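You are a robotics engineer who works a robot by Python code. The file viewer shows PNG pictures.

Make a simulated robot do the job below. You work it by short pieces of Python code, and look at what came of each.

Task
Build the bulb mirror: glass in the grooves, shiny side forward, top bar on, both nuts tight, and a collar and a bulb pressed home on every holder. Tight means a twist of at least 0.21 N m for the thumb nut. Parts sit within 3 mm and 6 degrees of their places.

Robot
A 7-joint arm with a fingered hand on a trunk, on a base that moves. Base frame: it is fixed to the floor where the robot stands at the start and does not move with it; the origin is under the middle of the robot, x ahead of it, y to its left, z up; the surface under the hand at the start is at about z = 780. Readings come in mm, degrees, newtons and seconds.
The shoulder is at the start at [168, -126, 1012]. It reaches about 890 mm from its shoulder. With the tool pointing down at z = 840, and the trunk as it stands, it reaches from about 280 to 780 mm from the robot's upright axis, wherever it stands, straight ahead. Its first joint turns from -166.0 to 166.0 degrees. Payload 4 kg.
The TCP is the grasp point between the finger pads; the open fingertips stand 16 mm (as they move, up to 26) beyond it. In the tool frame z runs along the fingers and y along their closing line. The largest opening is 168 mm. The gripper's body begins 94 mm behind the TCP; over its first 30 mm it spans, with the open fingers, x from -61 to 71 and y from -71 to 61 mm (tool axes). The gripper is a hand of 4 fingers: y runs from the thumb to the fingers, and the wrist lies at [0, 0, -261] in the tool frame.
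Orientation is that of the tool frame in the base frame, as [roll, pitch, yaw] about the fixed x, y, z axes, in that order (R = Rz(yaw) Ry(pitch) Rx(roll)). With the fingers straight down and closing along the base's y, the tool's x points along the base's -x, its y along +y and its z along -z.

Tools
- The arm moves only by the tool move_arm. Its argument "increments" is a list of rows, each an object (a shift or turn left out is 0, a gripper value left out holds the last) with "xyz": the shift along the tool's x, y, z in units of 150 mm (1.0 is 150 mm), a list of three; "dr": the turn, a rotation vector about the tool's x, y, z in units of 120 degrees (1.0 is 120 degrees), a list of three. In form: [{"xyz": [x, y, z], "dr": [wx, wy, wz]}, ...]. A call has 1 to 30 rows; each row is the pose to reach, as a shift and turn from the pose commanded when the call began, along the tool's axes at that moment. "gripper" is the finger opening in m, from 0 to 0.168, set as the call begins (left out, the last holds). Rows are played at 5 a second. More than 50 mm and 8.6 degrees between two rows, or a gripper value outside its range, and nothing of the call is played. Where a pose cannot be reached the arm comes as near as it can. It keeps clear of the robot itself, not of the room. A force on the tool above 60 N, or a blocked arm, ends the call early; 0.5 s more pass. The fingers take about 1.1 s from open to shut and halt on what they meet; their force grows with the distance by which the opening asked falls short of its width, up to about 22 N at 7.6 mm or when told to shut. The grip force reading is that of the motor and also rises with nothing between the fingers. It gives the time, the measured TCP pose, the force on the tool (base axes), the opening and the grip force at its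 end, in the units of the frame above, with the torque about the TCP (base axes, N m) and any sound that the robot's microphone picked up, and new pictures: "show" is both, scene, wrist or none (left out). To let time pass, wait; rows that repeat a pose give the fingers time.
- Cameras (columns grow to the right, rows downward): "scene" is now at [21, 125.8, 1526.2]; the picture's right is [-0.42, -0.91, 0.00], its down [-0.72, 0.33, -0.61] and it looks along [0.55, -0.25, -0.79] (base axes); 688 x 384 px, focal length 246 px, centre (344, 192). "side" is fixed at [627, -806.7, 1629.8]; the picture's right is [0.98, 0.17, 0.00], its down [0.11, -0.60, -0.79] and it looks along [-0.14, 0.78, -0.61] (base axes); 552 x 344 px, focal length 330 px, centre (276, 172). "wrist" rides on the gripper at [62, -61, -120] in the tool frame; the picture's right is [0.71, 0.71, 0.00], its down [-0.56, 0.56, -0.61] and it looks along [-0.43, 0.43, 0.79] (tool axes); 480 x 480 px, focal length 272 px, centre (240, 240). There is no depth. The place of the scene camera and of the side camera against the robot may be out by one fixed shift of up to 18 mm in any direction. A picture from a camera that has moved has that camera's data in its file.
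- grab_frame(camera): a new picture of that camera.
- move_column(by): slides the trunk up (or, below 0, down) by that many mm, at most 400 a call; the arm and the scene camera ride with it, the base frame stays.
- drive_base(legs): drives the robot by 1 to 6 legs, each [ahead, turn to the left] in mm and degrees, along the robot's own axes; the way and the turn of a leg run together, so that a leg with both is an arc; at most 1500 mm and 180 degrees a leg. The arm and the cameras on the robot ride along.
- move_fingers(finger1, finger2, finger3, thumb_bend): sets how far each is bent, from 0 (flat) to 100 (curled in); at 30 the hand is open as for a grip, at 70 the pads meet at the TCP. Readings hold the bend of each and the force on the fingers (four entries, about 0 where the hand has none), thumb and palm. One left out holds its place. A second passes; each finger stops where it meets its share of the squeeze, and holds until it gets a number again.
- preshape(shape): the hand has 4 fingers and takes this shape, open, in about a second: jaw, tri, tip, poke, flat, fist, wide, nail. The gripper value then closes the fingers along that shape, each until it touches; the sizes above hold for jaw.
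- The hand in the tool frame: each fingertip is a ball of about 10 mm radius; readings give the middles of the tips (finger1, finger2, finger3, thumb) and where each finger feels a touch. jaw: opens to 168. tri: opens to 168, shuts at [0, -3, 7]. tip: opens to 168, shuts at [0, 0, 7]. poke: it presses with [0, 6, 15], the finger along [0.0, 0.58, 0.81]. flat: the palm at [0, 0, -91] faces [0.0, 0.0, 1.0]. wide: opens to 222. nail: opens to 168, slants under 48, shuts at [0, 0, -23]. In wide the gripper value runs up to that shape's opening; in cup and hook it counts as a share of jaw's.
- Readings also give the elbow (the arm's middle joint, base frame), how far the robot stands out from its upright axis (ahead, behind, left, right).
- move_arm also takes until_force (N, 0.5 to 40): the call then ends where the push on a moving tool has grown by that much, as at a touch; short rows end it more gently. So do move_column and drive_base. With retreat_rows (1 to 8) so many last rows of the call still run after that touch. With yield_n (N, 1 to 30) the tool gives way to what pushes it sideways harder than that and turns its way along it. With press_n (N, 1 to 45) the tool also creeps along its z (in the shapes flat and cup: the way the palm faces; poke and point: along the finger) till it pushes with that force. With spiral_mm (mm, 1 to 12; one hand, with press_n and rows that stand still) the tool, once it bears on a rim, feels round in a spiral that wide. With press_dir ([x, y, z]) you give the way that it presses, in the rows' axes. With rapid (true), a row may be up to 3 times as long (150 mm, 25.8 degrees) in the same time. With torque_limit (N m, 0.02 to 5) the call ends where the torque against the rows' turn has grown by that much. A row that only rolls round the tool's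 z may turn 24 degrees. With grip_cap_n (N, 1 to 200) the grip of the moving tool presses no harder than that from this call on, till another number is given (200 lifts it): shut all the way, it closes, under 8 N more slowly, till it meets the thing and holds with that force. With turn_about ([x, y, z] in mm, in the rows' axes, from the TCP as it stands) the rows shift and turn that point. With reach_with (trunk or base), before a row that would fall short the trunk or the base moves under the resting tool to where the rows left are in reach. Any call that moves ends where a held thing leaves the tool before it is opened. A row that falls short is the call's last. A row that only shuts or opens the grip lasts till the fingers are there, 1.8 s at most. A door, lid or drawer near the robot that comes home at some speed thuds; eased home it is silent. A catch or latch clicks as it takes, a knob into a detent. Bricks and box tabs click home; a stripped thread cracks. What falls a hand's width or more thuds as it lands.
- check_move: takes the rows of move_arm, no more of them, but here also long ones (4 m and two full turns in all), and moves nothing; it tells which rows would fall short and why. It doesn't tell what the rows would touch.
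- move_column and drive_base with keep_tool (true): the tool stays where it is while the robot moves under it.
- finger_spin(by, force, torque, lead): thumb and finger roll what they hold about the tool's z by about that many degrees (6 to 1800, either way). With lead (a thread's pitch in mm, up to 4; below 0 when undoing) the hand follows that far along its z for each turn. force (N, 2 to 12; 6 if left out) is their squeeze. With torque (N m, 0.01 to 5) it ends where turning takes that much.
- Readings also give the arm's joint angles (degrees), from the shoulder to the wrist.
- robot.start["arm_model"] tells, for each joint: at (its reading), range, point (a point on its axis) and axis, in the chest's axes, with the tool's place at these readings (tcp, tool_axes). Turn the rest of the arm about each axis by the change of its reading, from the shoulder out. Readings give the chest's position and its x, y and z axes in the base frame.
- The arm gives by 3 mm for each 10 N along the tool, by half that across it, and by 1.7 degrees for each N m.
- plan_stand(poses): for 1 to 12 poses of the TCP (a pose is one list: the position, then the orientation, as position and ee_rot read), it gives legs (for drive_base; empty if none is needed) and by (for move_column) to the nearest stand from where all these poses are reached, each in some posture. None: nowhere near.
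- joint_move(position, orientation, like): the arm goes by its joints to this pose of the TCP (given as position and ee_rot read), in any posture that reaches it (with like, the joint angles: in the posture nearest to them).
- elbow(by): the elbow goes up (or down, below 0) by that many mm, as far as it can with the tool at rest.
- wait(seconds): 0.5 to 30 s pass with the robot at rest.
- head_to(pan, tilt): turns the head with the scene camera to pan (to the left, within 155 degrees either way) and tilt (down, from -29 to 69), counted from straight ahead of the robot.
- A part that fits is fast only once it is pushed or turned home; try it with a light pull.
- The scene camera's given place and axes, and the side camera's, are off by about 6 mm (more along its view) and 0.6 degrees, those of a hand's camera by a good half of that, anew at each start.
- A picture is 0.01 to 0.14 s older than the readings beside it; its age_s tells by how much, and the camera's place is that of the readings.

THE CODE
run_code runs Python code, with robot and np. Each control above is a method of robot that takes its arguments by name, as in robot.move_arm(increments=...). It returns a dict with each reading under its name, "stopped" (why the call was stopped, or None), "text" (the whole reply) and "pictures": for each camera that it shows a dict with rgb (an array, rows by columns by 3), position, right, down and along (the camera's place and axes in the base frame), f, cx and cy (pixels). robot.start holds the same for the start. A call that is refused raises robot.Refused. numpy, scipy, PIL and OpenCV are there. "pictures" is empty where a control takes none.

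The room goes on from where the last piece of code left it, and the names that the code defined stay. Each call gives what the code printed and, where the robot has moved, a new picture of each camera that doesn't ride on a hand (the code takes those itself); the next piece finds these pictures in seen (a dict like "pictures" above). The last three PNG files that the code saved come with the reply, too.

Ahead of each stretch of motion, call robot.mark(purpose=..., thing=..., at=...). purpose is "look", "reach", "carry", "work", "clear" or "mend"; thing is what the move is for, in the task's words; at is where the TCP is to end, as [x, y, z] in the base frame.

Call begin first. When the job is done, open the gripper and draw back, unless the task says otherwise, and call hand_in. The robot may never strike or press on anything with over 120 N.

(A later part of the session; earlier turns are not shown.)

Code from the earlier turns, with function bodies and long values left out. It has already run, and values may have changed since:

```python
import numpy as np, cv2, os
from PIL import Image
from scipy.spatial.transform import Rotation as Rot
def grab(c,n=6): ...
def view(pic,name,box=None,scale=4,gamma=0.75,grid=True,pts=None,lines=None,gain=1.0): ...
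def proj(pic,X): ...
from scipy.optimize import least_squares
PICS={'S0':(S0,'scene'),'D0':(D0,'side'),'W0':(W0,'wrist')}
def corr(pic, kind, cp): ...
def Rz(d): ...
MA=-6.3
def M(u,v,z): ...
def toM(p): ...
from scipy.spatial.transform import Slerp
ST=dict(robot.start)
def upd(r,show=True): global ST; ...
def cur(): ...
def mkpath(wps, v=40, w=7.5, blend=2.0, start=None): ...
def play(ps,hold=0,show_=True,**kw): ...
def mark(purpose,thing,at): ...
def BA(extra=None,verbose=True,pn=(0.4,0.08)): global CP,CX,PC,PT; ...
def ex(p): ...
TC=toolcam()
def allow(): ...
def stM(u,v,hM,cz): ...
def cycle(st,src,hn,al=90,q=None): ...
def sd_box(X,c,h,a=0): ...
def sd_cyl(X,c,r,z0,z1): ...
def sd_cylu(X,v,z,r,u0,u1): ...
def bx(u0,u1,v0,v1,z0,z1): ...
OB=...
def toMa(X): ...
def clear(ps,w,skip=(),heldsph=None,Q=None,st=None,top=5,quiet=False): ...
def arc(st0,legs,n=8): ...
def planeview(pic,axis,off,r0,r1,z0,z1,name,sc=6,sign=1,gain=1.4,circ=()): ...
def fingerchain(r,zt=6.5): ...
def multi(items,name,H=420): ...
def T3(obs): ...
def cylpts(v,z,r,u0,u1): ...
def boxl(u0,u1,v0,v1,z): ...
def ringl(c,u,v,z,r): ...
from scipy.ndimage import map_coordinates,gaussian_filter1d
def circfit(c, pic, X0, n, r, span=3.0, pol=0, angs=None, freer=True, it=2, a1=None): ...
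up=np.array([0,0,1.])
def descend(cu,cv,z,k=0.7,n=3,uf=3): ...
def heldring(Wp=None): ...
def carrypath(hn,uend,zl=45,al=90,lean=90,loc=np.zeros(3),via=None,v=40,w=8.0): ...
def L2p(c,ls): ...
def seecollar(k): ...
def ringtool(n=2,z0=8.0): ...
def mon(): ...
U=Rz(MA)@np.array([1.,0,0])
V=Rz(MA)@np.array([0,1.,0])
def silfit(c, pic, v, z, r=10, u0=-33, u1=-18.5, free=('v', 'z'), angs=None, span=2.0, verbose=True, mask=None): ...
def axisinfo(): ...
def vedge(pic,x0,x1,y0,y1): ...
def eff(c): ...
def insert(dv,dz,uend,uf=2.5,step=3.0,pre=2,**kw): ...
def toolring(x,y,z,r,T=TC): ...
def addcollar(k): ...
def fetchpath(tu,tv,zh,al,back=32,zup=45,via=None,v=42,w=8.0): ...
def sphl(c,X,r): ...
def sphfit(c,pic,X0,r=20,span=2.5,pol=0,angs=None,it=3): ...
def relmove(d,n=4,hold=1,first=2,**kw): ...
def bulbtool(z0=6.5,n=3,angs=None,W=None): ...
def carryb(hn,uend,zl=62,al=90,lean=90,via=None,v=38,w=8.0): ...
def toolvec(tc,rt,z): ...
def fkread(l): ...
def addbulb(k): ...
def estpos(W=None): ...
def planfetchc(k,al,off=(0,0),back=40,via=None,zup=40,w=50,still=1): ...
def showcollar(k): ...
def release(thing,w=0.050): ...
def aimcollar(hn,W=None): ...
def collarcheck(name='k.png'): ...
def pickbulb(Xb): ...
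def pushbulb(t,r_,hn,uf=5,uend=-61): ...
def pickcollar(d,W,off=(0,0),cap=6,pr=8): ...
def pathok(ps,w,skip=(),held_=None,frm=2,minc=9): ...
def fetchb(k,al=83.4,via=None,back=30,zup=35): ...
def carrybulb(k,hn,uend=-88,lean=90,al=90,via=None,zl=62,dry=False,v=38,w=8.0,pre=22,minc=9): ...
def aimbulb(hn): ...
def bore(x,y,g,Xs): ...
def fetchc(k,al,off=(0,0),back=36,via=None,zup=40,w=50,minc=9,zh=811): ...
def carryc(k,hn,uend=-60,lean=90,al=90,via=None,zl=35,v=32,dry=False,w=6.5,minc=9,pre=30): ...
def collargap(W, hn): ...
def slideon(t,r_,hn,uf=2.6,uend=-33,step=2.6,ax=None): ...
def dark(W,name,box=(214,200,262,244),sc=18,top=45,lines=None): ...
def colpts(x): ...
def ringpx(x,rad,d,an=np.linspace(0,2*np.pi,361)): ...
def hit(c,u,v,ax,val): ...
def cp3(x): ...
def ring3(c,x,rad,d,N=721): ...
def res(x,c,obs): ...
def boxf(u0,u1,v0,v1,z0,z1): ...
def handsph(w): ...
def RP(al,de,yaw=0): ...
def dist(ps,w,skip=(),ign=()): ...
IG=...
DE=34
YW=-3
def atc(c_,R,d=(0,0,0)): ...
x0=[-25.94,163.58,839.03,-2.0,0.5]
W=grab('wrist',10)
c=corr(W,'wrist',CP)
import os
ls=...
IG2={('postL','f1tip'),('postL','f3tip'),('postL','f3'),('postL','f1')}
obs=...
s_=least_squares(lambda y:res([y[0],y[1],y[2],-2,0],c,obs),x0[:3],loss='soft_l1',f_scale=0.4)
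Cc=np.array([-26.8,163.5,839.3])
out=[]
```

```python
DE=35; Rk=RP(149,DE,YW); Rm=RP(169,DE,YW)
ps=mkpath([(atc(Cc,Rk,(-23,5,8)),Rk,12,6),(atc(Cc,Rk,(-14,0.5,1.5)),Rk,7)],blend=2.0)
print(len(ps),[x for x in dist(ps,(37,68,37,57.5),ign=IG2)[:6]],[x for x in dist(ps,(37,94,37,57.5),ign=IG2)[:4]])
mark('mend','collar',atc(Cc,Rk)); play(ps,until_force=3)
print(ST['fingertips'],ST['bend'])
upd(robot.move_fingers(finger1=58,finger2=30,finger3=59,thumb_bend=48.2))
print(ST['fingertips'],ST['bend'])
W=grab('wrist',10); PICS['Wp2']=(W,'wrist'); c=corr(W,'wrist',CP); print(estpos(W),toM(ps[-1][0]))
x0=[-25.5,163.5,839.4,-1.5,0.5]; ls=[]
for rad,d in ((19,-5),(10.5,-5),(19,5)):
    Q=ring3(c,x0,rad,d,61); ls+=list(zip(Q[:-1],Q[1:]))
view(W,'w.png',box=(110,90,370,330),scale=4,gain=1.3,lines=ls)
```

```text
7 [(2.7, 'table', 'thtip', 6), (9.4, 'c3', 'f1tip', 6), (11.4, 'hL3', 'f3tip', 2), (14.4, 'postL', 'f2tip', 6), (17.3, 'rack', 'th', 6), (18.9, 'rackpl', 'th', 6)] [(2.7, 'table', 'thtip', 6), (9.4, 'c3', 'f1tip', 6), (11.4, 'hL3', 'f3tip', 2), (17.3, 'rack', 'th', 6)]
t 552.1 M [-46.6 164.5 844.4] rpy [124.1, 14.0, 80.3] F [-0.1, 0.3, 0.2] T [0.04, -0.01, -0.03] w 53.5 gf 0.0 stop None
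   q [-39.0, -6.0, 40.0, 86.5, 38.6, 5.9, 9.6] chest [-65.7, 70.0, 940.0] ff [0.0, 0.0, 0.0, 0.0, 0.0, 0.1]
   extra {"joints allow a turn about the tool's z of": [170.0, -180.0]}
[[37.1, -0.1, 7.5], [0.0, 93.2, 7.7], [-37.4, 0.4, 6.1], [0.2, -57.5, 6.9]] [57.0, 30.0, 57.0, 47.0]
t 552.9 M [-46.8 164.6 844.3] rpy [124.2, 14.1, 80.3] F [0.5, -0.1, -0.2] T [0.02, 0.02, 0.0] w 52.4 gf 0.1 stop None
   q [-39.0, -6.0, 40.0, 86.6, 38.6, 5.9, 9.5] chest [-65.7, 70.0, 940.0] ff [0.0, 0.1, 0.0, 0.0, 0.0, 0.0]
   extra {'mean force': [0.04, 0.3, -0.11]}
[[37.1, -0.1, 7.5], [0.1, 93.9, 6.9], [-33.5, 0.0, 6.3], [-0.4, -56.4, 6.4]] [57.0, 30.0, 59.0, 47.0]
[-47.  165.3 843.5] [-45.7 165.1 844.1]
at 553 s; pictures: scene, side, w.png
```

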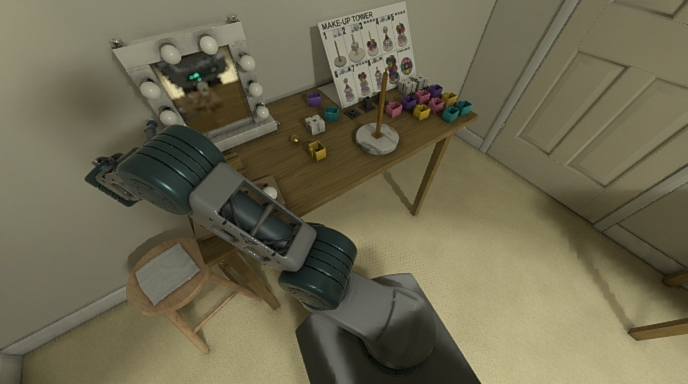

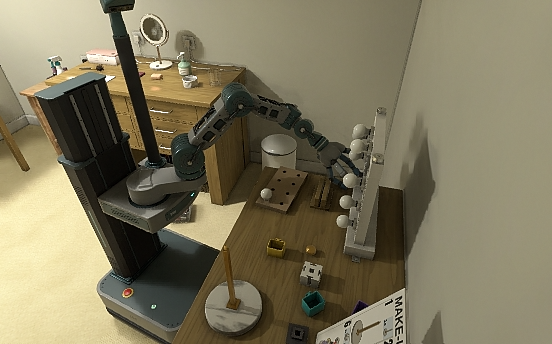

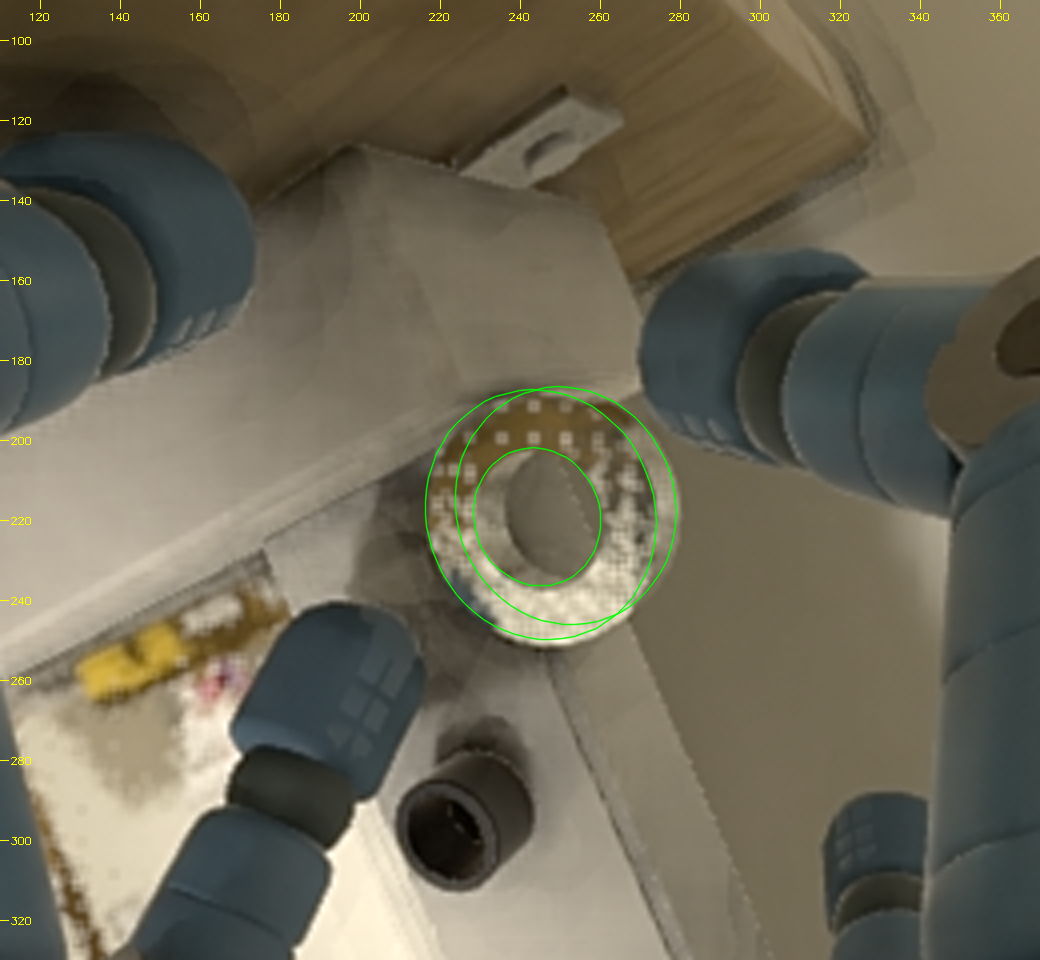

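```python
def autofit(W,c,x0,rings,free=(0,1,2,3,4),span=3.0,it=3,occ=None):
    g=np.asarray(W['rgb'],float); x=np.array(x0,float); free=list(free)
    for k in range(it):
        obs=[]
        for rad,d,sel in rings:
            Q=ring3(c,x,rad,d,73); P=[]
            Qn=ring3(c,x,rad,-d,361)
            for i in range(72):
                tn=Q[i+1]-Q[i-1 if i else 71]; nn=np.array([tn[1],-tn[0]]); nn/=np.linalg.norm(nn)
                inside=cv2.pointPolygonTest(Qn.astype(np.float32).reshape(-1,1,2),(float(Q[i][0]),float(Q[i][1])),True)
                if sel=='out' and inside>-1.5: continue
                if sel=='in' and inside<1.5: continue
                if occ is not None and occ(Q[i]): continue
                ss=np.arange(-span,span+.01,0.1); pts=Q[i]+ss[:,None]*nn
                val=np.stack([map_coordinates(g[...,ch],[pts[:,1]-0.5,pts[:,0]-0.5],order=1) for ch in range(3)],1)
                gr=np.linalg.norm(np.gradient(gaussian_filter1d(val,4,axis=0,mode='nearest'),axis=0),axis=1); j=gr.argmax()
                if 1<j<len(ss)-2 and gr[j]>0.5: P.append(tuple(pts[j]))
            obs.append((rad,d,P))
        def f(y):
            z=x.copy(); z[free]=y; return res(z,c,obs)
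        s_=least_squares(f,x[free],loss='cauchy',f_scale=0.35); x[free]=s_.x; span=max(1.5,span*0.65)
    return x,float(np.median(np.abs(s_.fun))),obs
RINGS=[(19,-5,'all'),(10.5,-5,'all'),(19,5,'out'),(10.5,5,'in')]
x,e,obs=autofit(W,c,x0,RINGS); print(np.round(x,2).tolist(),e,[len(o[2]) for o in obs])
x2,e,obs2=autofit(W,c,x0,RINGS,free=(0,1,2)); print(np.round(x2,2).tolist(),e)
print('hand by this picture',toM(eff(c)[0]),'est',estpos(W))
ls=[]
for rad,d,_ in RINGS:
    Q=ring3(c,x,rad,d,61); ls+=list(zip(Q[:-1],Q[1:]))
view(W,'a.png',box=(208,178,288,258),scale=9,gain=1.2,gamma=0.9,lines=ls); view(W,'b.png',box=(208,178,288,258),scale=9,gain=1.2,gamma=0.9)
Image.fromarray(np.concatenate([np.array(Image.open('a.png')),np.array(Image.open('b.png'))],1)).save('c.png'); os.remove('a.png'); os.remove('b.png')
print('base corner',hit(c,199,126,2,781.7),hit(c,224,192,2,820),'holder tip',hit(c,221,299,0,-34))
```

```text
[-26.58, 164.29, 840.33, -1.23, -0.0] 0.19302596630431929 [70, 72, 26, 29]
[-26.39, 164.19, 840.33, -1.5, 0.5] 0.19753808599658038
hand by this picture [-46.5 166.  843.6] est [-47.  165.3 843.5]
base corner [-40.3 166.  781.7] [-34.6 160.9 820. ] holder tip [-34.  126.4 881.4]
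at 553 s; pictures: c.png
```

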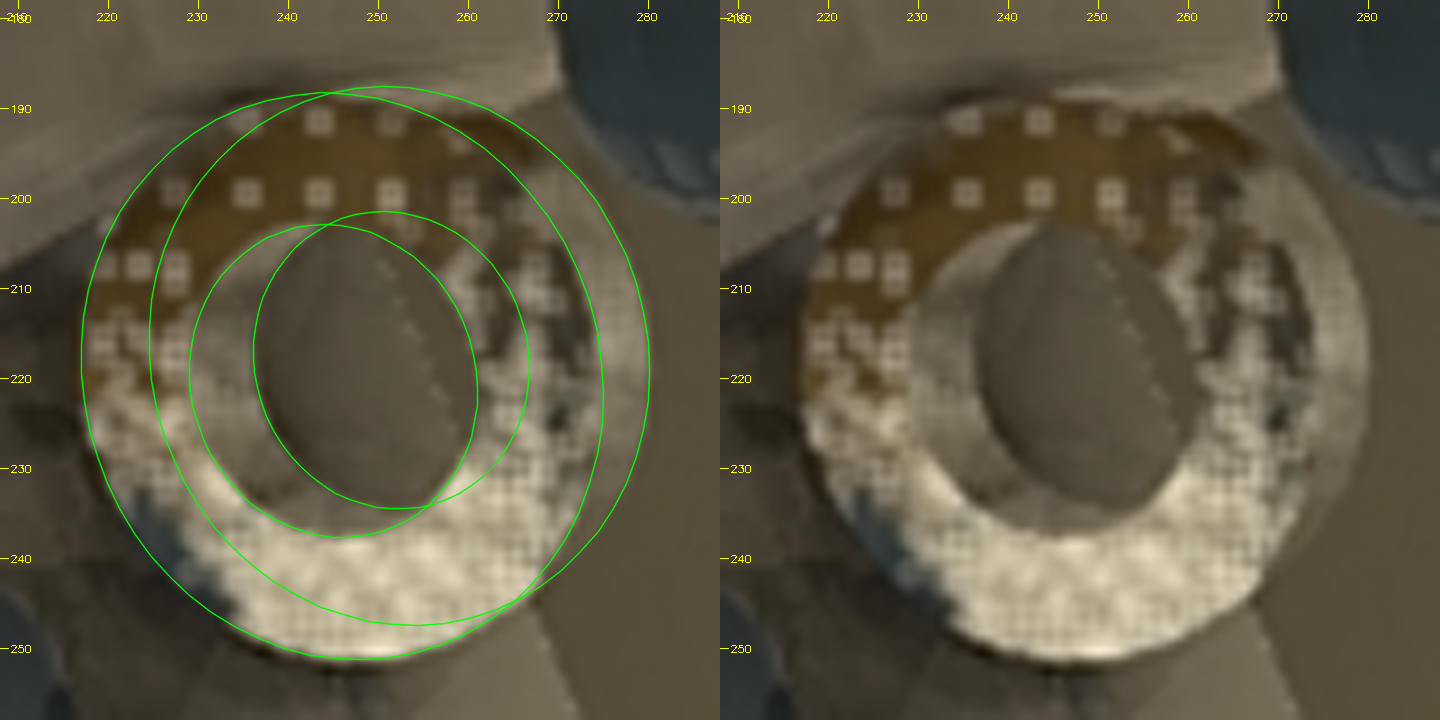

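```python
p,R=cur(); pe_,Re_=eff(c); rel=x[:3]*0.5+x2[:3]*0.5-toM(pe_+Re_[:,2]*6.5); print(rel)
dM=rel+np.array([-1.0,-1.8,0.7]); d=Rz(MA)@dM; lat=d-U*dM[0]
ps=[(p+lat*min(1,(i+1)/2)+U*dM[0]*f,R) for i,f in enumerate((0.2,0.45,0.7,0.88,1,1))]
print(dist([(q_+ (M(*estpos(W))-p),R_) for q_,R_ in ps],(37,94,33.5,56),ign=IG2)[:5])
play(ps,until_force=2,grip_cap_n=6)
W=grab('wrist',10); PICS['Wp3']=(W,'wrist'); c=corr(W,'wrist',CP); print(estpos(W))
x,e,obs=autofit(W,c,[-26.2,163.8,839.8,-1.5,0.3],RINGS,free=(0,1,2)); pe_,Re_=eff(c); print(np.round(x,2).tolist(),e,'rel to pinch',x[:3]-toM(pe_+Re_[:,2]*6.5))
ls=[]
for rad,d,_ in RINGS[:3]:
    Q=ring3(c,x,rad,d,61); ls+=list(zip(Q[:-1],Q[1:]))
view(W,'w.png',box=(130,110,330,310),scale=5,gain=1.3,lines=ls)
```

```text
[14.7 -0.6  0.2]
[(3.8, 'table', 'thtip', 0), (4.3, 'hL3', 'f3', 4), (5.7, 'c3', 'f1tip', 3), (6.3, 'fbase', 'thtip', 4), (15.9, 'rack', 'th', 1)]
t 554.4 M [-35.3 162.1 845.4] rpy [124.1, 14.1, 80.3] F [-2.5, 0.2, 0.9] T [-0.03, -0.02, -0.09] w 52.4 gf 0.7 stop stopped in row 5: the force on the tool changed by as much as was asked; the commanded pose now lies on the row's line, as far along as the tool got
   q [-38.5, -5.7, 41.5, 83.4, 38.2, 6.9, 8.2] chest [-66.0, 70.0, 940.0] ff [0.1, 0.0, 2.1, 0.0, 0.0, 0.1]
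   extra {'touch': [None, None, [-34.3, 5.7, 18.7], None], "joints allow a turn about the tool's z of": [170.0, -180.0], 'stopped in row 5': "the force on the tool changed by as much as was asked; the commanded pose now lies on the row's line, as far along as the tool got"}
[-36.  163.2 845.1]
[-26.08, 164.46, 840.13, -1.5, 0.3] 0.18193380702440548 rel to pinch [ 4.1  1.9 -1.4]
at 554 s; pictures: scene, side, w.png
```

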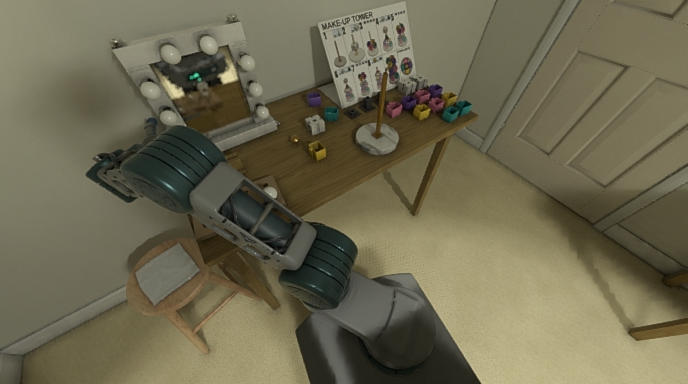

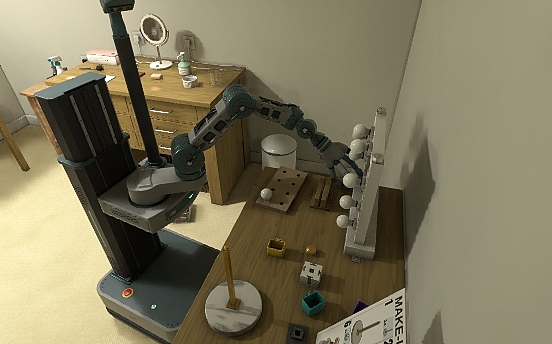

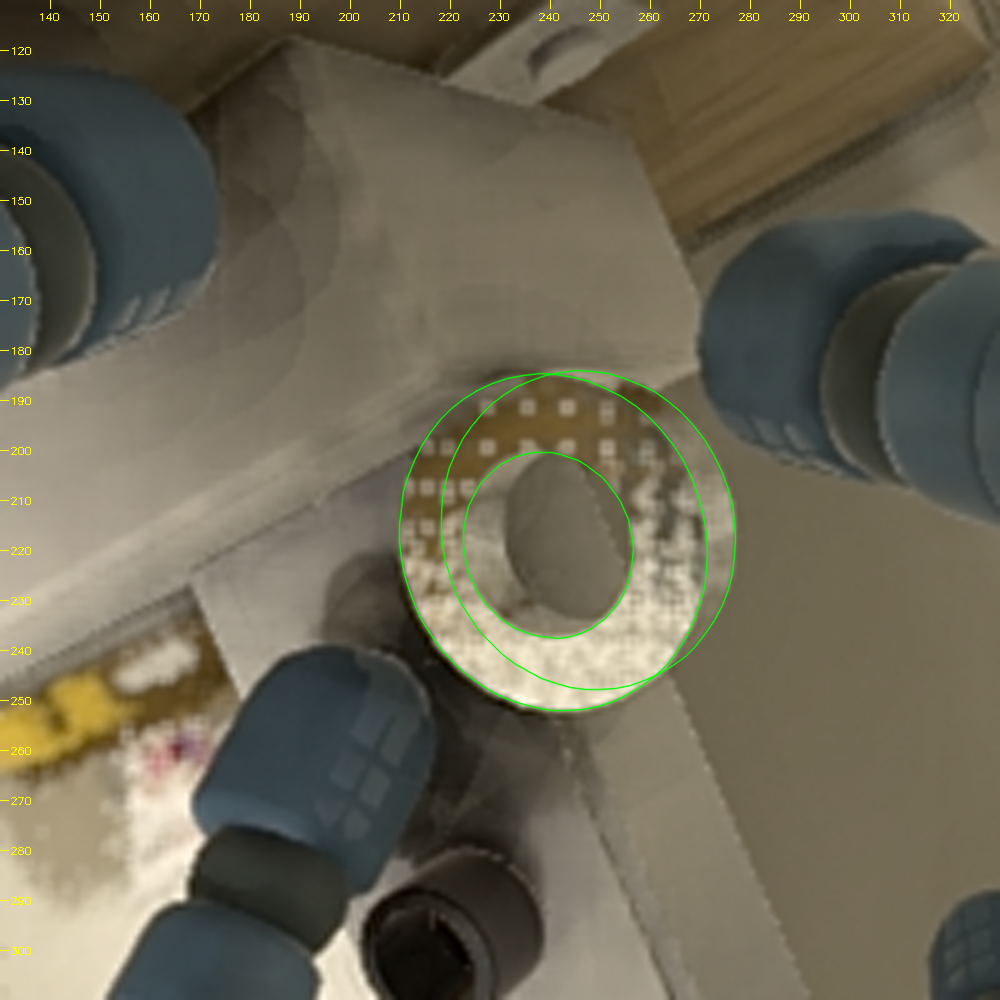

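```python
upd(robot.move_fingers(finger1=62.5,finger3=62.5))
print(ST['fingertips'],ST['bend'])
W=grab('wrist',10); PICS['Wp4']=(W,'wrist'); c=corr(W,'wrist',CP); print(estpos(W))
x,e,obs=autofit(W,c,[-26.2,162.5,840.2,-1.5,0.3],RINGS,span=4); pe_,Re_=eff(c); print(np.round(x,2).tolist(),e,'rel to pinch',x[:3]-toM(pe_+Re_[:,2]*6.5))
ls=[]
for rad,d,_ in RINGS[:3]:
    Q=ring3(c,x,rad,d,61); ls+=list(zip(Q[:-1],Q[1:]))
view(W,'w.png',box=(170,145,310,285),scale=7,gain=1.3,lines=ls)
```

```text
t 555.7 M [-35.6 162.  845.3] rpy [124.1, 13.9, 80.1] F [-3.5, -0.4, 0.9] T [0.01, -0.01, -0.11] w 47.9 gf 1.3 stop None
   q [-38.5, -5.7, 41.5, 83.4, 38.3, 6.9, 8.2] chest [-66.0, 69.9, 940.0] ff [0.0, 0.0, 2.8, 0.0, 0.0, 0.1]
   extra {'mean force': [-2.64, -0.68, 0.75], 'touch': [None, None, [-33.2, 5.7, 17.7], None]}
[[27.4, 0.0, 7.0], [0.1, 93.9, 6.9], [-31.5, 0.1, 6.8], [-0.4, -56.4, 6.4]] [61.0, 30.0, 60.0, 47.0]
[-36.2 162.8 845.1]
[-26.36, 159.78, 839.98, -1.03, -0.26] 0.21399237635281695 rel to pinch [ 4.1 -2.6 -1.4]
at 556 s; pictures: scene, side, w.png
```

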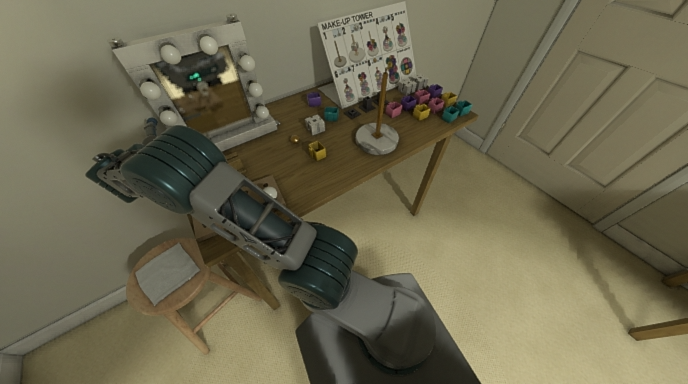

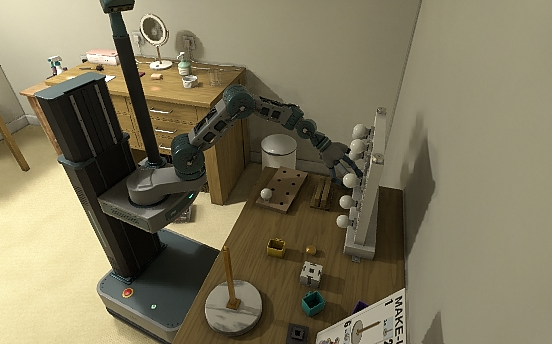

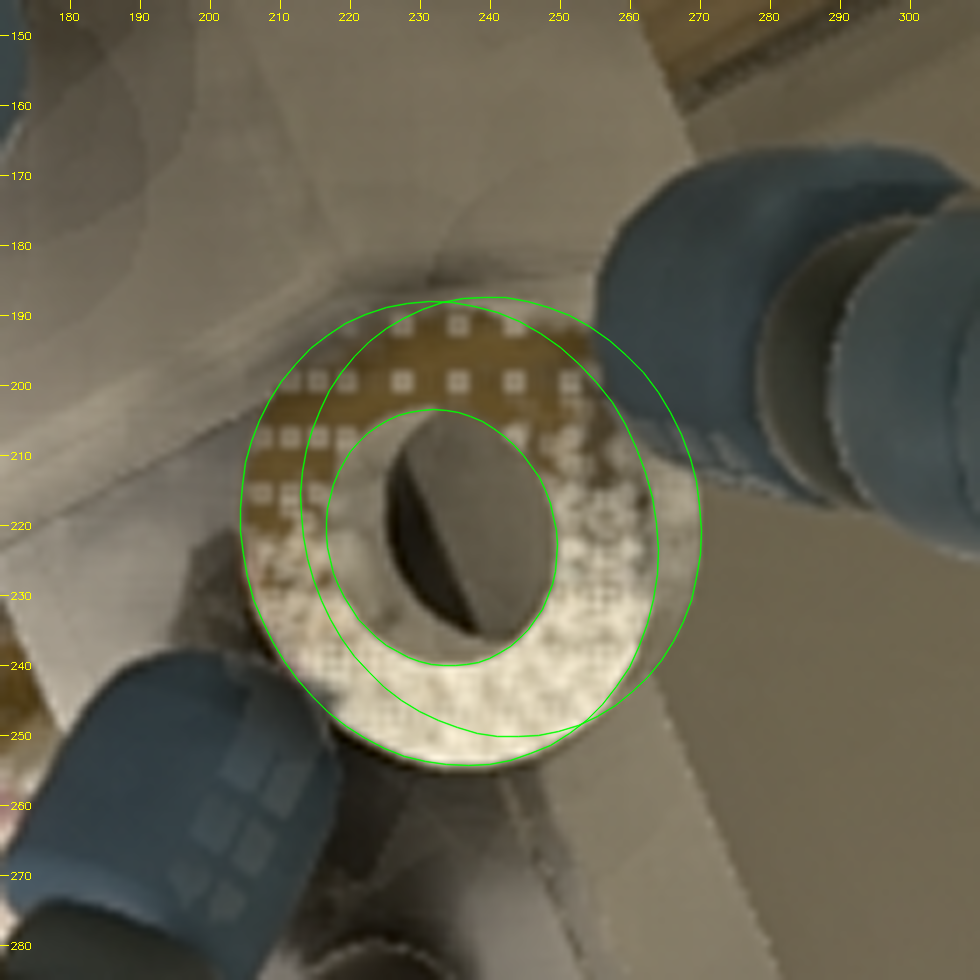

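```python
upd(robot.move_fingers(finger1=64.5,finger3=62.5))
print(ST['fingertips'],ST['bend'])
def seec(x0,span=3,free=(0,1,2,3,4),occ=None,box=(170,145,310,285),name='w.png'):
    W=grab('wrist',10); c=corr(W,'wrist',CP)
    x,e,obs=autofit(W,c,x0,RINGS,span=span,free=free,occ=occ); pe_,Re_=eff(c); print('collar',np.round(x,2).tolist(),round(e,2),'rel to pinch',x[:3]-toM(pe_+Re_[:,2]*6.5),'est',estpos(W))
    c0,a,b,n=cp3(x); ct=Re_.T@(M(*c0)-pe_); nt=Re_.T@(Rz(MA)@n); print('in tool',np.round(ct,2).tolist(),np.round(nt,3).tolist())
    ls=[]
    for rad,d,_ in RINGS[:3]:
        Q=ring3(c,x,rad,d,61); ls+=list(zip(Q[:-1],Q[1:]))
    view(W,name,box=box,scale=7,gain=1.3,lines=ls); return W,c,x,ct,nt
W,c,x,ct,nt=seec(x)
```

```text
t 557.3 M [-35.4 162.8 845.9] rpy [124.1, 14.0, 80.1] F [-1.8, 0.3, 0.7] T [0.03, -0.04, -0.05] w 45.6 gf 2.5 stop None
   q [-38.5, -5.7, 41.5, 83.4, 38.2, 6.9, 8.2] chest [-65.9, 70.0, 940.0] ff [1.4, 0.1, 3.2, 0.1, 0.0, 0.0]
   extra {'mean force': [-2.22, -0.11, -0.07], 'touch': [[13.9, 1.0, 6.9], None, [-29.1, 3.2, 14.0], None]}
[[22.0, 0.2, 7.5], [0.1, 93.9, 6.9], [-31.5, 0.1, 6.8], [-0.4, -56.4, 6.4]] [64.0, 30.0, 60.0, 47.0]
collar [-26.1, 157.64, 840.22, -0.58, 1.7] 0.18 rel to pinch [ 4.1 -5.5 -1. ] est [-36.  163.6 845.1]
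in tool [-4.9, 0.66, 11.43] [0.055, 0.547, 0.835]
at 557 s; pictures: scene, side, w.png
```

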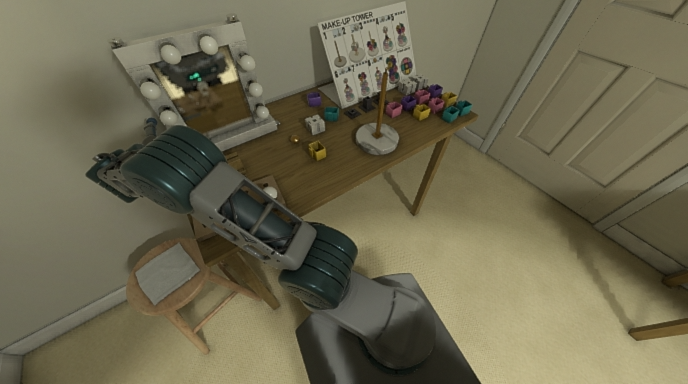

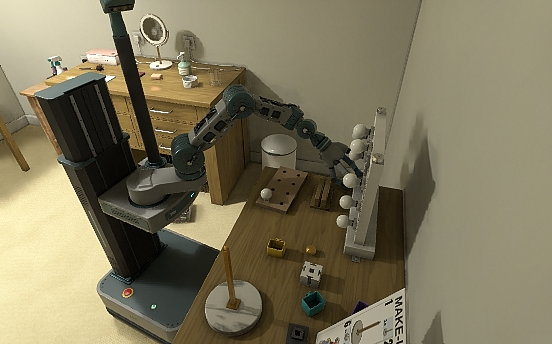

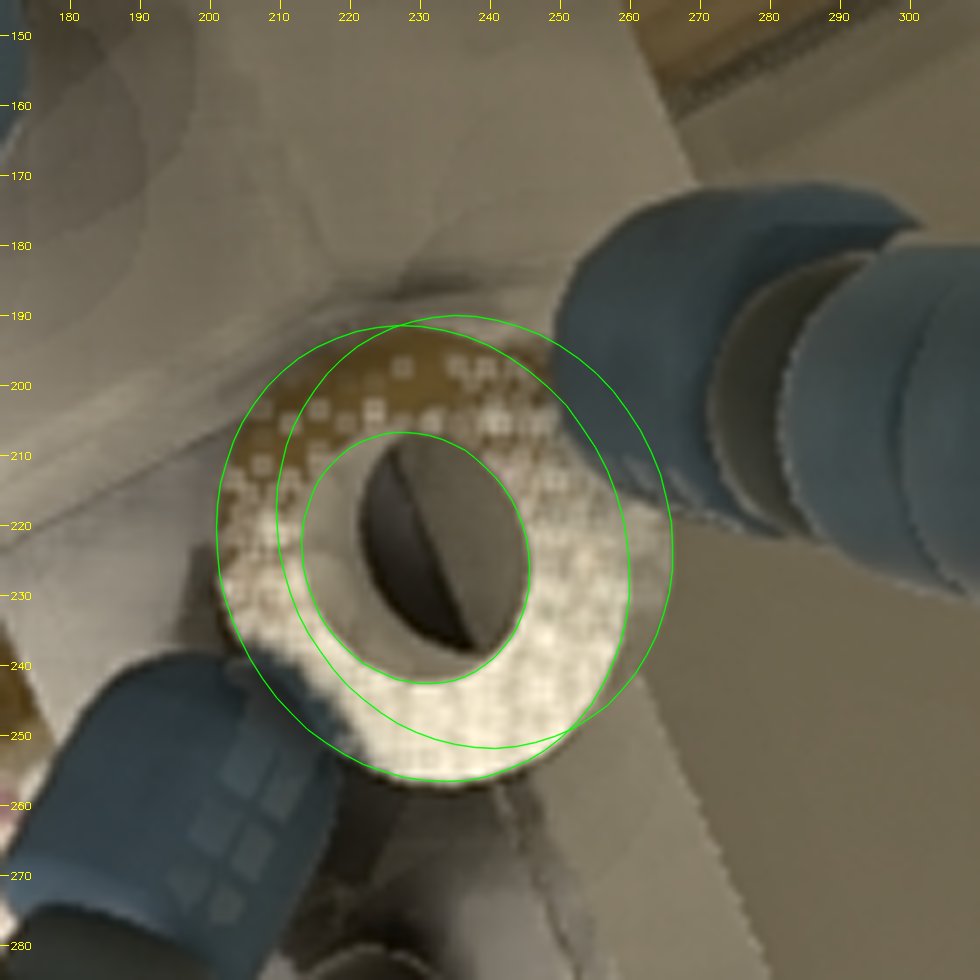

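```python
OB.pop('c3',None)
pe_,Re_=eff(c); nt0=Re_.T@(Rz(MA)@cp3([0,0,0,-0.8,0.6])[3]); print(nt0)
p,R=cur(); bias=p-M(*estpos(W))
def alignR(R,nt,tgt):
    a=R@nt; ax=np.cross(a,tgt); return Rot.from_rotvec(ax/np.linalg.norm(ax)*np.arcsin(np.linalg.norm(ax))).as_matrix()@R
def rollU(R,deg): return Rot.from_rotvec(-U*np.radians(deg)).as_matrix()@R
print(np.degrees(Rot.from_matrix(rollU(RP(149,35,-3),20)@RP(169,35,-3).T).magnitude()))
FW=(22,94,30.5,56.4)
for ro in (14,17,20,23):
    Rm=alignR(rollU(R,ro),nt0,U)
    print(ro,[[x_[:3] for x_ in dist([(M(u,126.6,880)-Rm@ct,Rm)],FW,ign=IG)[:3]] for u in (-26.5,-43)])
```

```text
[0.  0.6 0.8]
2.1611139191135836e-15
14 [[(6.6, 'postL', 'f2'), (10.3, 'bulbL2', 'f3'), (11.7, 'rack', 'th')], [(5.4, 'postL', 'f2tip'), (9.1, 'rack', 'th'), (15.2, 'colL2', 'f2')]]
17 [[(8.0, 'bulbL2', 'f3'), (10.2, 'postL', 'f2'), (11.9, 'rack', 'th')], [(9.0, 'postL', 'f2tip'), (9.5, 'rack', 'th'), (17.3, 'bulbL2', 'f3')]]
20 [[(5.9, 'bulbL2', 'f3'), (12.3, 'rack', 'th'), (13.7, 'postL', 'f2')], [(9.9, 'rack', 'th'), (12.5, 'postL', 'f2tip'), (14.9, 'bulbL2', 'f3')]]
23 [[(2.9, 'bulbL2', 'f3'), (12.7, 'rack', 'th'), (17.2, 'postL', 'f2')], [(10.5, 'rack', 'th'), (12.6, 'bulbL2', 'f3'), (15.8, 'postL', 'f2tip')]]
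at 557 s; pictures: none, as the robot has not moved
```

```python
Rm=alignR(rollU(R,17),nt0,U); Rh=Slerp([0,1],Rot.from_matrix([R,Rm]))
c0=toM(p+R@ct); print(c0)
def cw(c_,R_): return M(*c_)-R_@ct
R1=Rh(0.15).as_matrix(); R2=Rh(0.7).as_matrix()
wps=[(cw(c0+[-3,0,3],R),R,3),(cw(c0+[-18,-1,10],R1),R1,7),(cw((-46,140,872),R2),R2,9),(cw((-44,126.3,880.5),Rm),Rm,7)]
ps=mkpath(wps,v=8,w=4,blend=2.0)
Hc=[np.r_[ct+14*(np.cos(a)*np.array([1,0,0])+np.sin(a)*np.cross(nt0,[1,0,0])),5] for a in np.linspace(0,2*np.pi,12,endpoint=False)]
print(len(ps),dist(ps[2:],FW,ign=set())[:7])
Xc=toMa(np.array([[q_+R_@h[:3] for h in Hc] for q_,R_ in ps[2:]])); print({k:round(float((OB[k](Xc)-5).min()),1) for k in ('hL3','postL','fbase')})
mark('mend','collar',cw((-26.5,126.6,880),Rm))
play(ps[:3]); print(ST['fingertips'])
if ST['stopped'] or not ST.get('touch') or ST['touch'][0] is None or ST['touch'][2] is None: raise RuntimeError('pinch?')
play(ps[3:],hold=1); print(ST['fingertips'])
W,c,x,ct2,nt2=seec([-44,126.3,880.5,0,0],span=4)
```

```text
[-26.  156.  841.4]
11 [(-0.3, 'rack', 'th', 4), (5.2, 'hL3', 'f3', 0), (8.7, 'postL', 'f2tip', 8), (10.0, 'table', 'thtip', 0), (15.1, 'fbase', 'thtip', 0), (17.6, 'bulbL2', 'f3', 8), (18.5, 'colL2', 'f2', 8)]
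{'hL3': 5.0, 'postL': 9.2, 'fbase': 7.1}
t 558.3 M [-42.4 161.7 850.5] rpy [124.0, 14.6, 80.2] F [0.1, 1.5, 0.4] T [-0.01, 0.0, 0.0] w 45.6 gf 0.9 stop None
   q [-38.8, -5.9, 40.0, 85.3, 39.0, 6.7, 8.1] chest [-65.8, 69.9, 940.0] ff [1.3, 0.0, 1.0, 0.0, 0.1, 0.0]
   extra {'touch': [[14.3, 1.4, 7.9], None, [-23.3, 0.3, 7.7], None], "joints allow a turn about the tool's z of": [170.0, -180.0]}
[[22.0, 0.2, 7.5], [0.1, 93.9, 6.9], [-31.5, 0.1, 6.8], [-0.4, -56.4, 6.4]]
t 560.3 M [-54.3 132.8 882.6] rpy [122.7, 31.0, 80.8] F [-0.5, 0.5, -0.2] T [0.0, 0.01, 0.01] w 45.5 gf 0.8 stop None
   q [-40.3, -6.7, 38.7, 86.1, 49.4, 6.5, -6.3] chest [-65.7, 69.9, 940.0] ff [1.1, 0.0, 1.0, 0.0, 0.1, 0.0]
   extra {'touch': [[13.4, 0.5, 7.4], None, [-22.4, 0.5, 8.2], None], "joints allow a turn about the tool's z of": [180.0, -160.0]}
[[22.0, 0.2, 7.5], [0.1, 93.9, 6.9], [-31.5, 0.1, 6.8], [-0.4, -56.4, 6.4]]
collar [-43.94, 126.0, 878.63, 0.52, 1.43] 0.15 rel to pinch [ 4.4 -5.6  0.7] est [-54.3 133.2 881.9]
in tool [-4.9, 0.67, 11.64] [0.065, 0.546, 0.835]
at 560 s; pictures: scene, side, w.png
```

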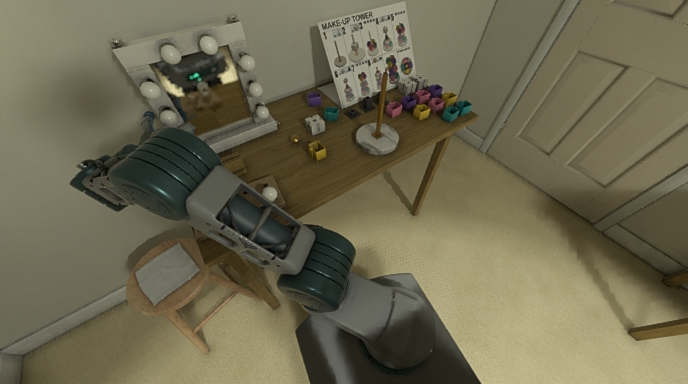

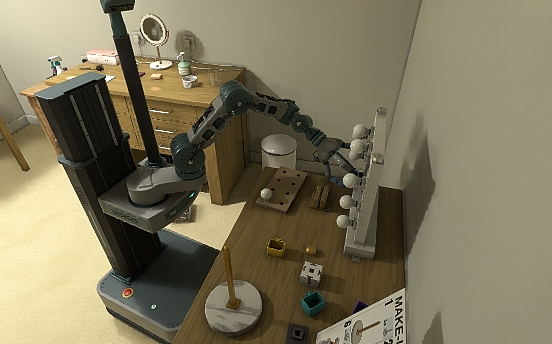

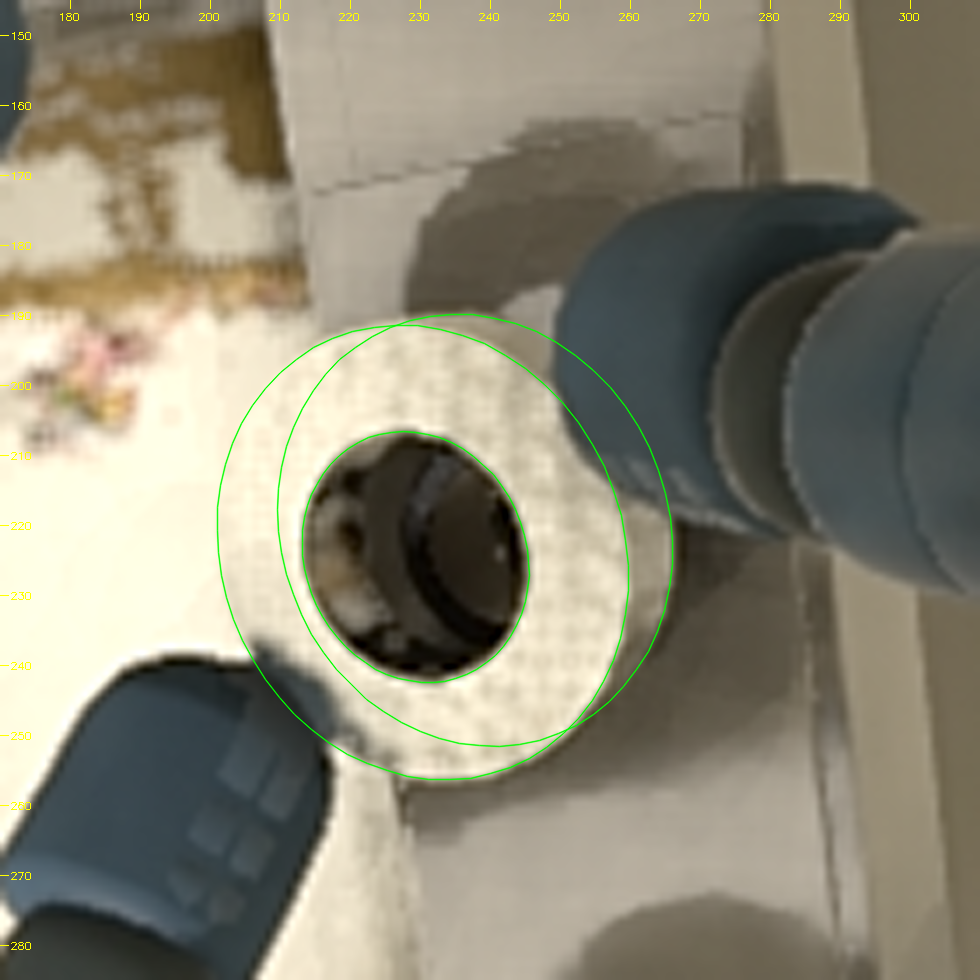

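```python
D=grab('side',10); D0=PICS['Dfell'][0]
view(D0,'a.png',box=(295,165,350,220),scale=10); view(D,'b.png',box=(295,165,350,220),scale=10)
Image.fromarray(np.concatenate([np.array(Image.open('a.png')),np.array(Image.open('b.png'))],1)).save('d.png')
Ws=[grab('wrist',6) for _ in range(3)]; W=dict(Ws[0]); W['rgb']=np.mean([np.asarray(w_['rgb'],float) for w_ in Ws],0); c=corr(W,'wrist',CP)
x,e,obs=autofit(W,c,x,RINGS[:3]); print(np.round(x,2).tolist(),e,'hand pic',toM(eff(c)[0]),'est',estpos(W))
def fitholder(W,c,u,h0,insidepoly,rads=((10,1),),span=2.5):
    g=np.asarray(W['rgb'],float).mean(2); h=np.array([u,h0[0],h0[1],0,0.]); 
    for k in range(3):
        obs=[]
        for rad,pol in rads:
            Q=ring3(c,h,rad,0,91); ctr=Q.mean(0); P=[]
            for i in range(90):
                if cv2.pointPolygonTest(insidepoly,(float(Q[i][0]),float(Q[i][1])),True)<2.0: continue
                nn=Q[i]-ctr; nn/=np.linalg.norm(nn); ss=np.arange(-span,span+.01,0.1); pts=Q[i]+ss[:,None]*nn
                val=map_coordinates(g,[pts[:,1]-0.5,pts[:,0]-0.5],order=3,mode='nearest',prefilter=False); gr=pol*np.gradient(gaussian_filter1d(val,3,mode='nearest')); j=gr.argmax()
                if 1<j<len(ss)-2 and gr[j]>0.1: P.append(tuple(pts[j]))
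            obs.append((rad,0,P))
        s_=least_squares(lambda y:res([u,y[0],y[1],0,0],c,obs),h[1:3],loss='cauchy',f_scale=0.3); h[1:3]=s_.x; span=max(1.3,span*0.6)
    return h,float(np.median(np.abs(s_.fun))),obs
poly=ring3(c,x,10.5,-5,91).astype(np.float32).reshape(-1,1,2)
for u in (-35,-34,-33):
    h,e,ob=fitholder(W,c,u,(126.6,880.5),poly); print(u,np.round(h[:3],2).tolist(),round(e,2),len(ob[0][2]))
h,e,ob=fitholder(W,c,-34,(126.6,880.5),poly); ls=[]
for rad in (10,7.5):
    Q=ring3(c,h,rad,0,61); ls+=list(zip(Q[:-1],Q[1:]))
Q=ring3(c,x,10.5,5,61); ls+=list(zip(Q[:-1],Q[1:]))
dark(W,'a.png',box=(208,202,252,246),sc=16,top=70,lines=ls); dark(W,'b.png',box=(208,202,252,246),sc=16,top=70)
Image.fromarray(np.concatenate([np.array(Image.open('a.png')),np.array(Image.open('b.png'))],1)).save('c.png'); os.remove('a.png'); os.remove('b.png')
```

```text
[-44.03, 126.09, 878.59, 0.87, 1.73] 0.10995452276386689 hand pic [-53.7 133.7 881. ] est [-54.3 133.2 881.9]
-35 [-35.0, 127.34, 879.61] 0.14 30
-34 [-34.0, 126.78, 879.75] 0.16 31
-33 [-33.0, 126.22, 879.89] 0.19 31
at 560 s; pictures: d.png, c.png
```

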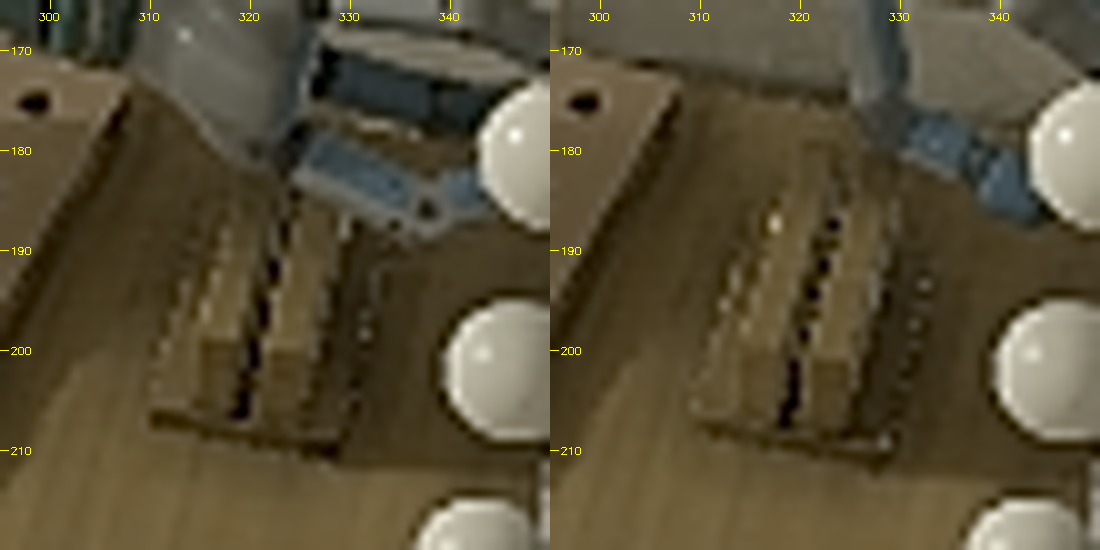

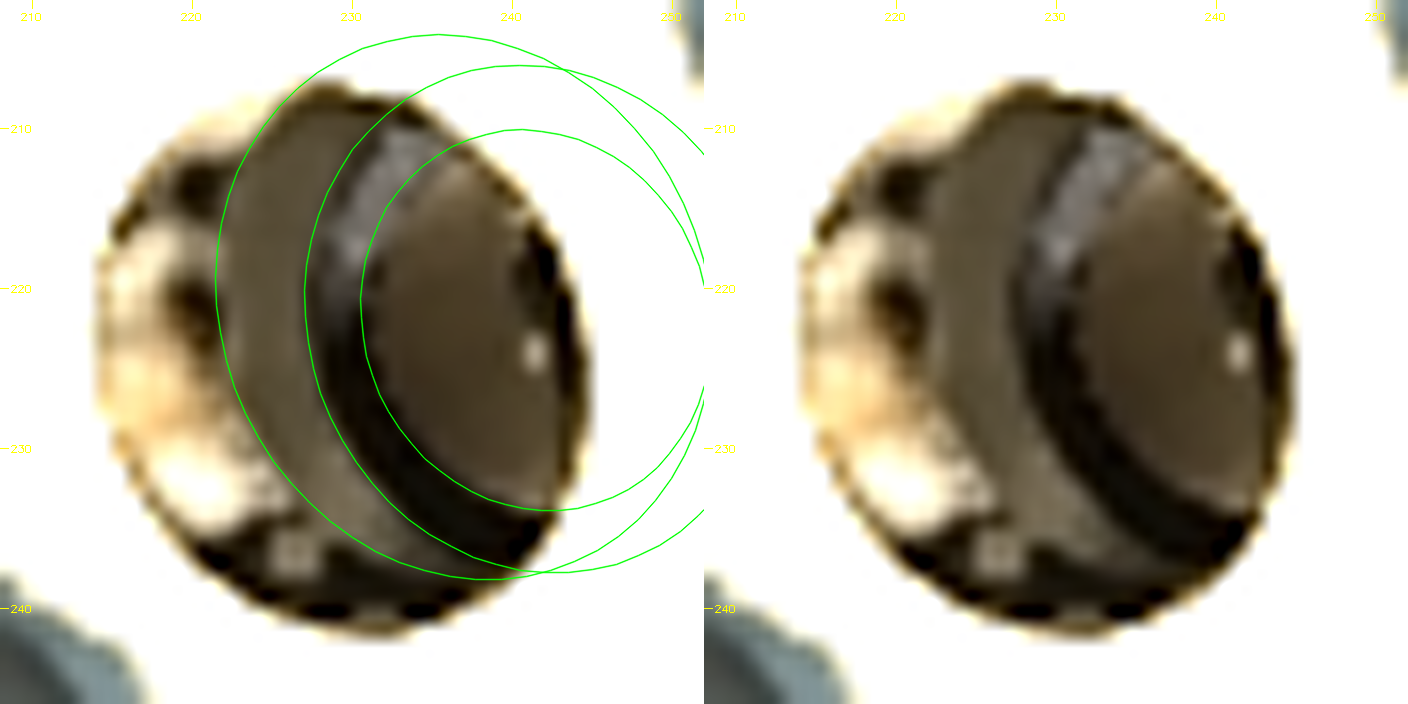

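```python
upd(robot.move_fingers(finger1=65.7))
print(ST['fingertips'],ST['bend'])
def aim2(x,pr=True):
    Ws=[grab('wrist',6) for _ in range(3)]; W=dict(Ws[0]); W['rgb']=np.mean([np.asarray(w_['rgb'],float) for w_ in Ws],0); c=corr(W,'wrist',CP)
    x,e,obs=autofit(W,c,x,RINGS[:3],span=3.5); hp=toM(eff(c)[0]); es=estpos(W); print('collar',np.round(x,2).tolist(),round(e,2),'hand pic',hp,'est',es)
    poly=ring3(c,x,10.5,-5,91).astype(np.float32).reshape(-1,1,2); off=hp-es
    h,e,ob=fitholder(W,c,-34+off[0],np.array([126.4,880.5])+off[1:],poly); print('holder',np.round(h[:3],2).tolist(),round(e,2),len(ob[0][2]),'geometry',np.round(np.array([126.6,880.3])+off[1:],2).tolist(),'gap',round(h[0]-x[0]-5,1),'move',np.round(h[1:3]-x[1:3],2).tolist())
    ls=[]
    for rad in (10,7.5):
        Q=ring3(c,h,rad,0,61); ls+=list(zip(Q[:-1],Q[1:]))
    for d_ in (5,-5):
        Q=ring3(c,x,10.5,d_,61); ls+=list(zip(Q[:-1],Q[1:]))
    dark(W,'a.png',box=(206,202,250,246),sc=16,top=70,lines=ls); dark(W,'b.png',box=(206,202,250,246),sc=16,top=70)
    Image.fromarray(np.concatenate([np.array(Image.open('a.png')),np.array(Image.open('b.png'))],1)).save('c.png'); os.remove('a.png'); os.remove('b.png')
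    view(W,'w.png',box=(180,165,290,275),scale=6,gain=1.2)
    return x,h,W,c
x,h,W,c=aim2(x)
dv,dz=h[1]-x[1]+0.1,h[2]-x[2]+0.1
if abs(dv)<2.5 and abs(dz)<2.5:
    p,R=cur(); d=V*dv+up*dz; du=h[0]-x[0]-5-2.0
    play([(p+d*0.7+U*du*0.3,R),(p+d+U*du*0.7,R),(p+d+U*du,R)],hold=1)
    x,h,W,c=aim2(x+[du,dv,dz,0,0])
```

```text
t 561.2 M [-54.2 133.  882.4] rpy [122.7, 31.0, 80.8] F [0.4, 0.3, 0.3] T [0.0, -0.03, 0.01] w 45.2 gf 1.4 stop None
   q [-40.3, -6.7, 38.7, 86.1, 49.4, 6.5, -6.3] chest [-65.7, 70.0, 940.0] ff [1.5, 0.0, 1.4, 0.0, 0.1, 0.0]
   extra {'mean force': [-0.4, -0.11, -0.14], 'touch': [[13.4, 1.2, 7.9], None, [-24.1, -0.1, 9.2], None]}
[[20.9, -0.5, 7.4], [0.1, 93.9, 6.9], [-31.7, 0.3, 6.9], [-0.4, -56.4, 6.4]] [64.0, 30.0, 59.0, 48.0]
collar [-43.86, 125.62, 878.49, 0.03, 1.76] 0.17 hand pic [-53.7 133.8 880.8] est [-54.3 133.4 881.8]
holder [-33.38, 126.54, 879.64] 0.12 29 geometry [127.06, 879.37] gap 5.5 move [0.92, 1.15]
t 562.2 M [-49.7 133.4 882.9] rpy [122.7, 31.0, 80.8] F [0.5, -0.4, -0.3] T [-0.03, 0.0, 0.03] w 45.2 gf 0.8 stop None
   q [-40.3, -6.6, 39.2, 84.8, 49.3, 6.9, -6.9] chest [-65.7, 70.0, 940.0] ff [1.4, 0.1, 1.4, 0.0, 0.0, 0.0]
   extra {'touch': [[13.3, 1.0, 7.6], None, [-24.3, -0.2, 9.3], None], "joints allow a turn about the tool's z of": [180.0, -160.0]}
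collar [-40.38, 126.93, 879.49, 0.01, 1.86] 0.18 hand pic [-50.2 135.2 881.8] est [-50.6 134.6 882.8]
holder [-33.63, 126.76, 878.74] 0.31 27 geometry [127.2, 879.3] gap 1.8 move [-0.17, -0.75]
at 562 s; pictures: scene, side, c.png, w.png
```

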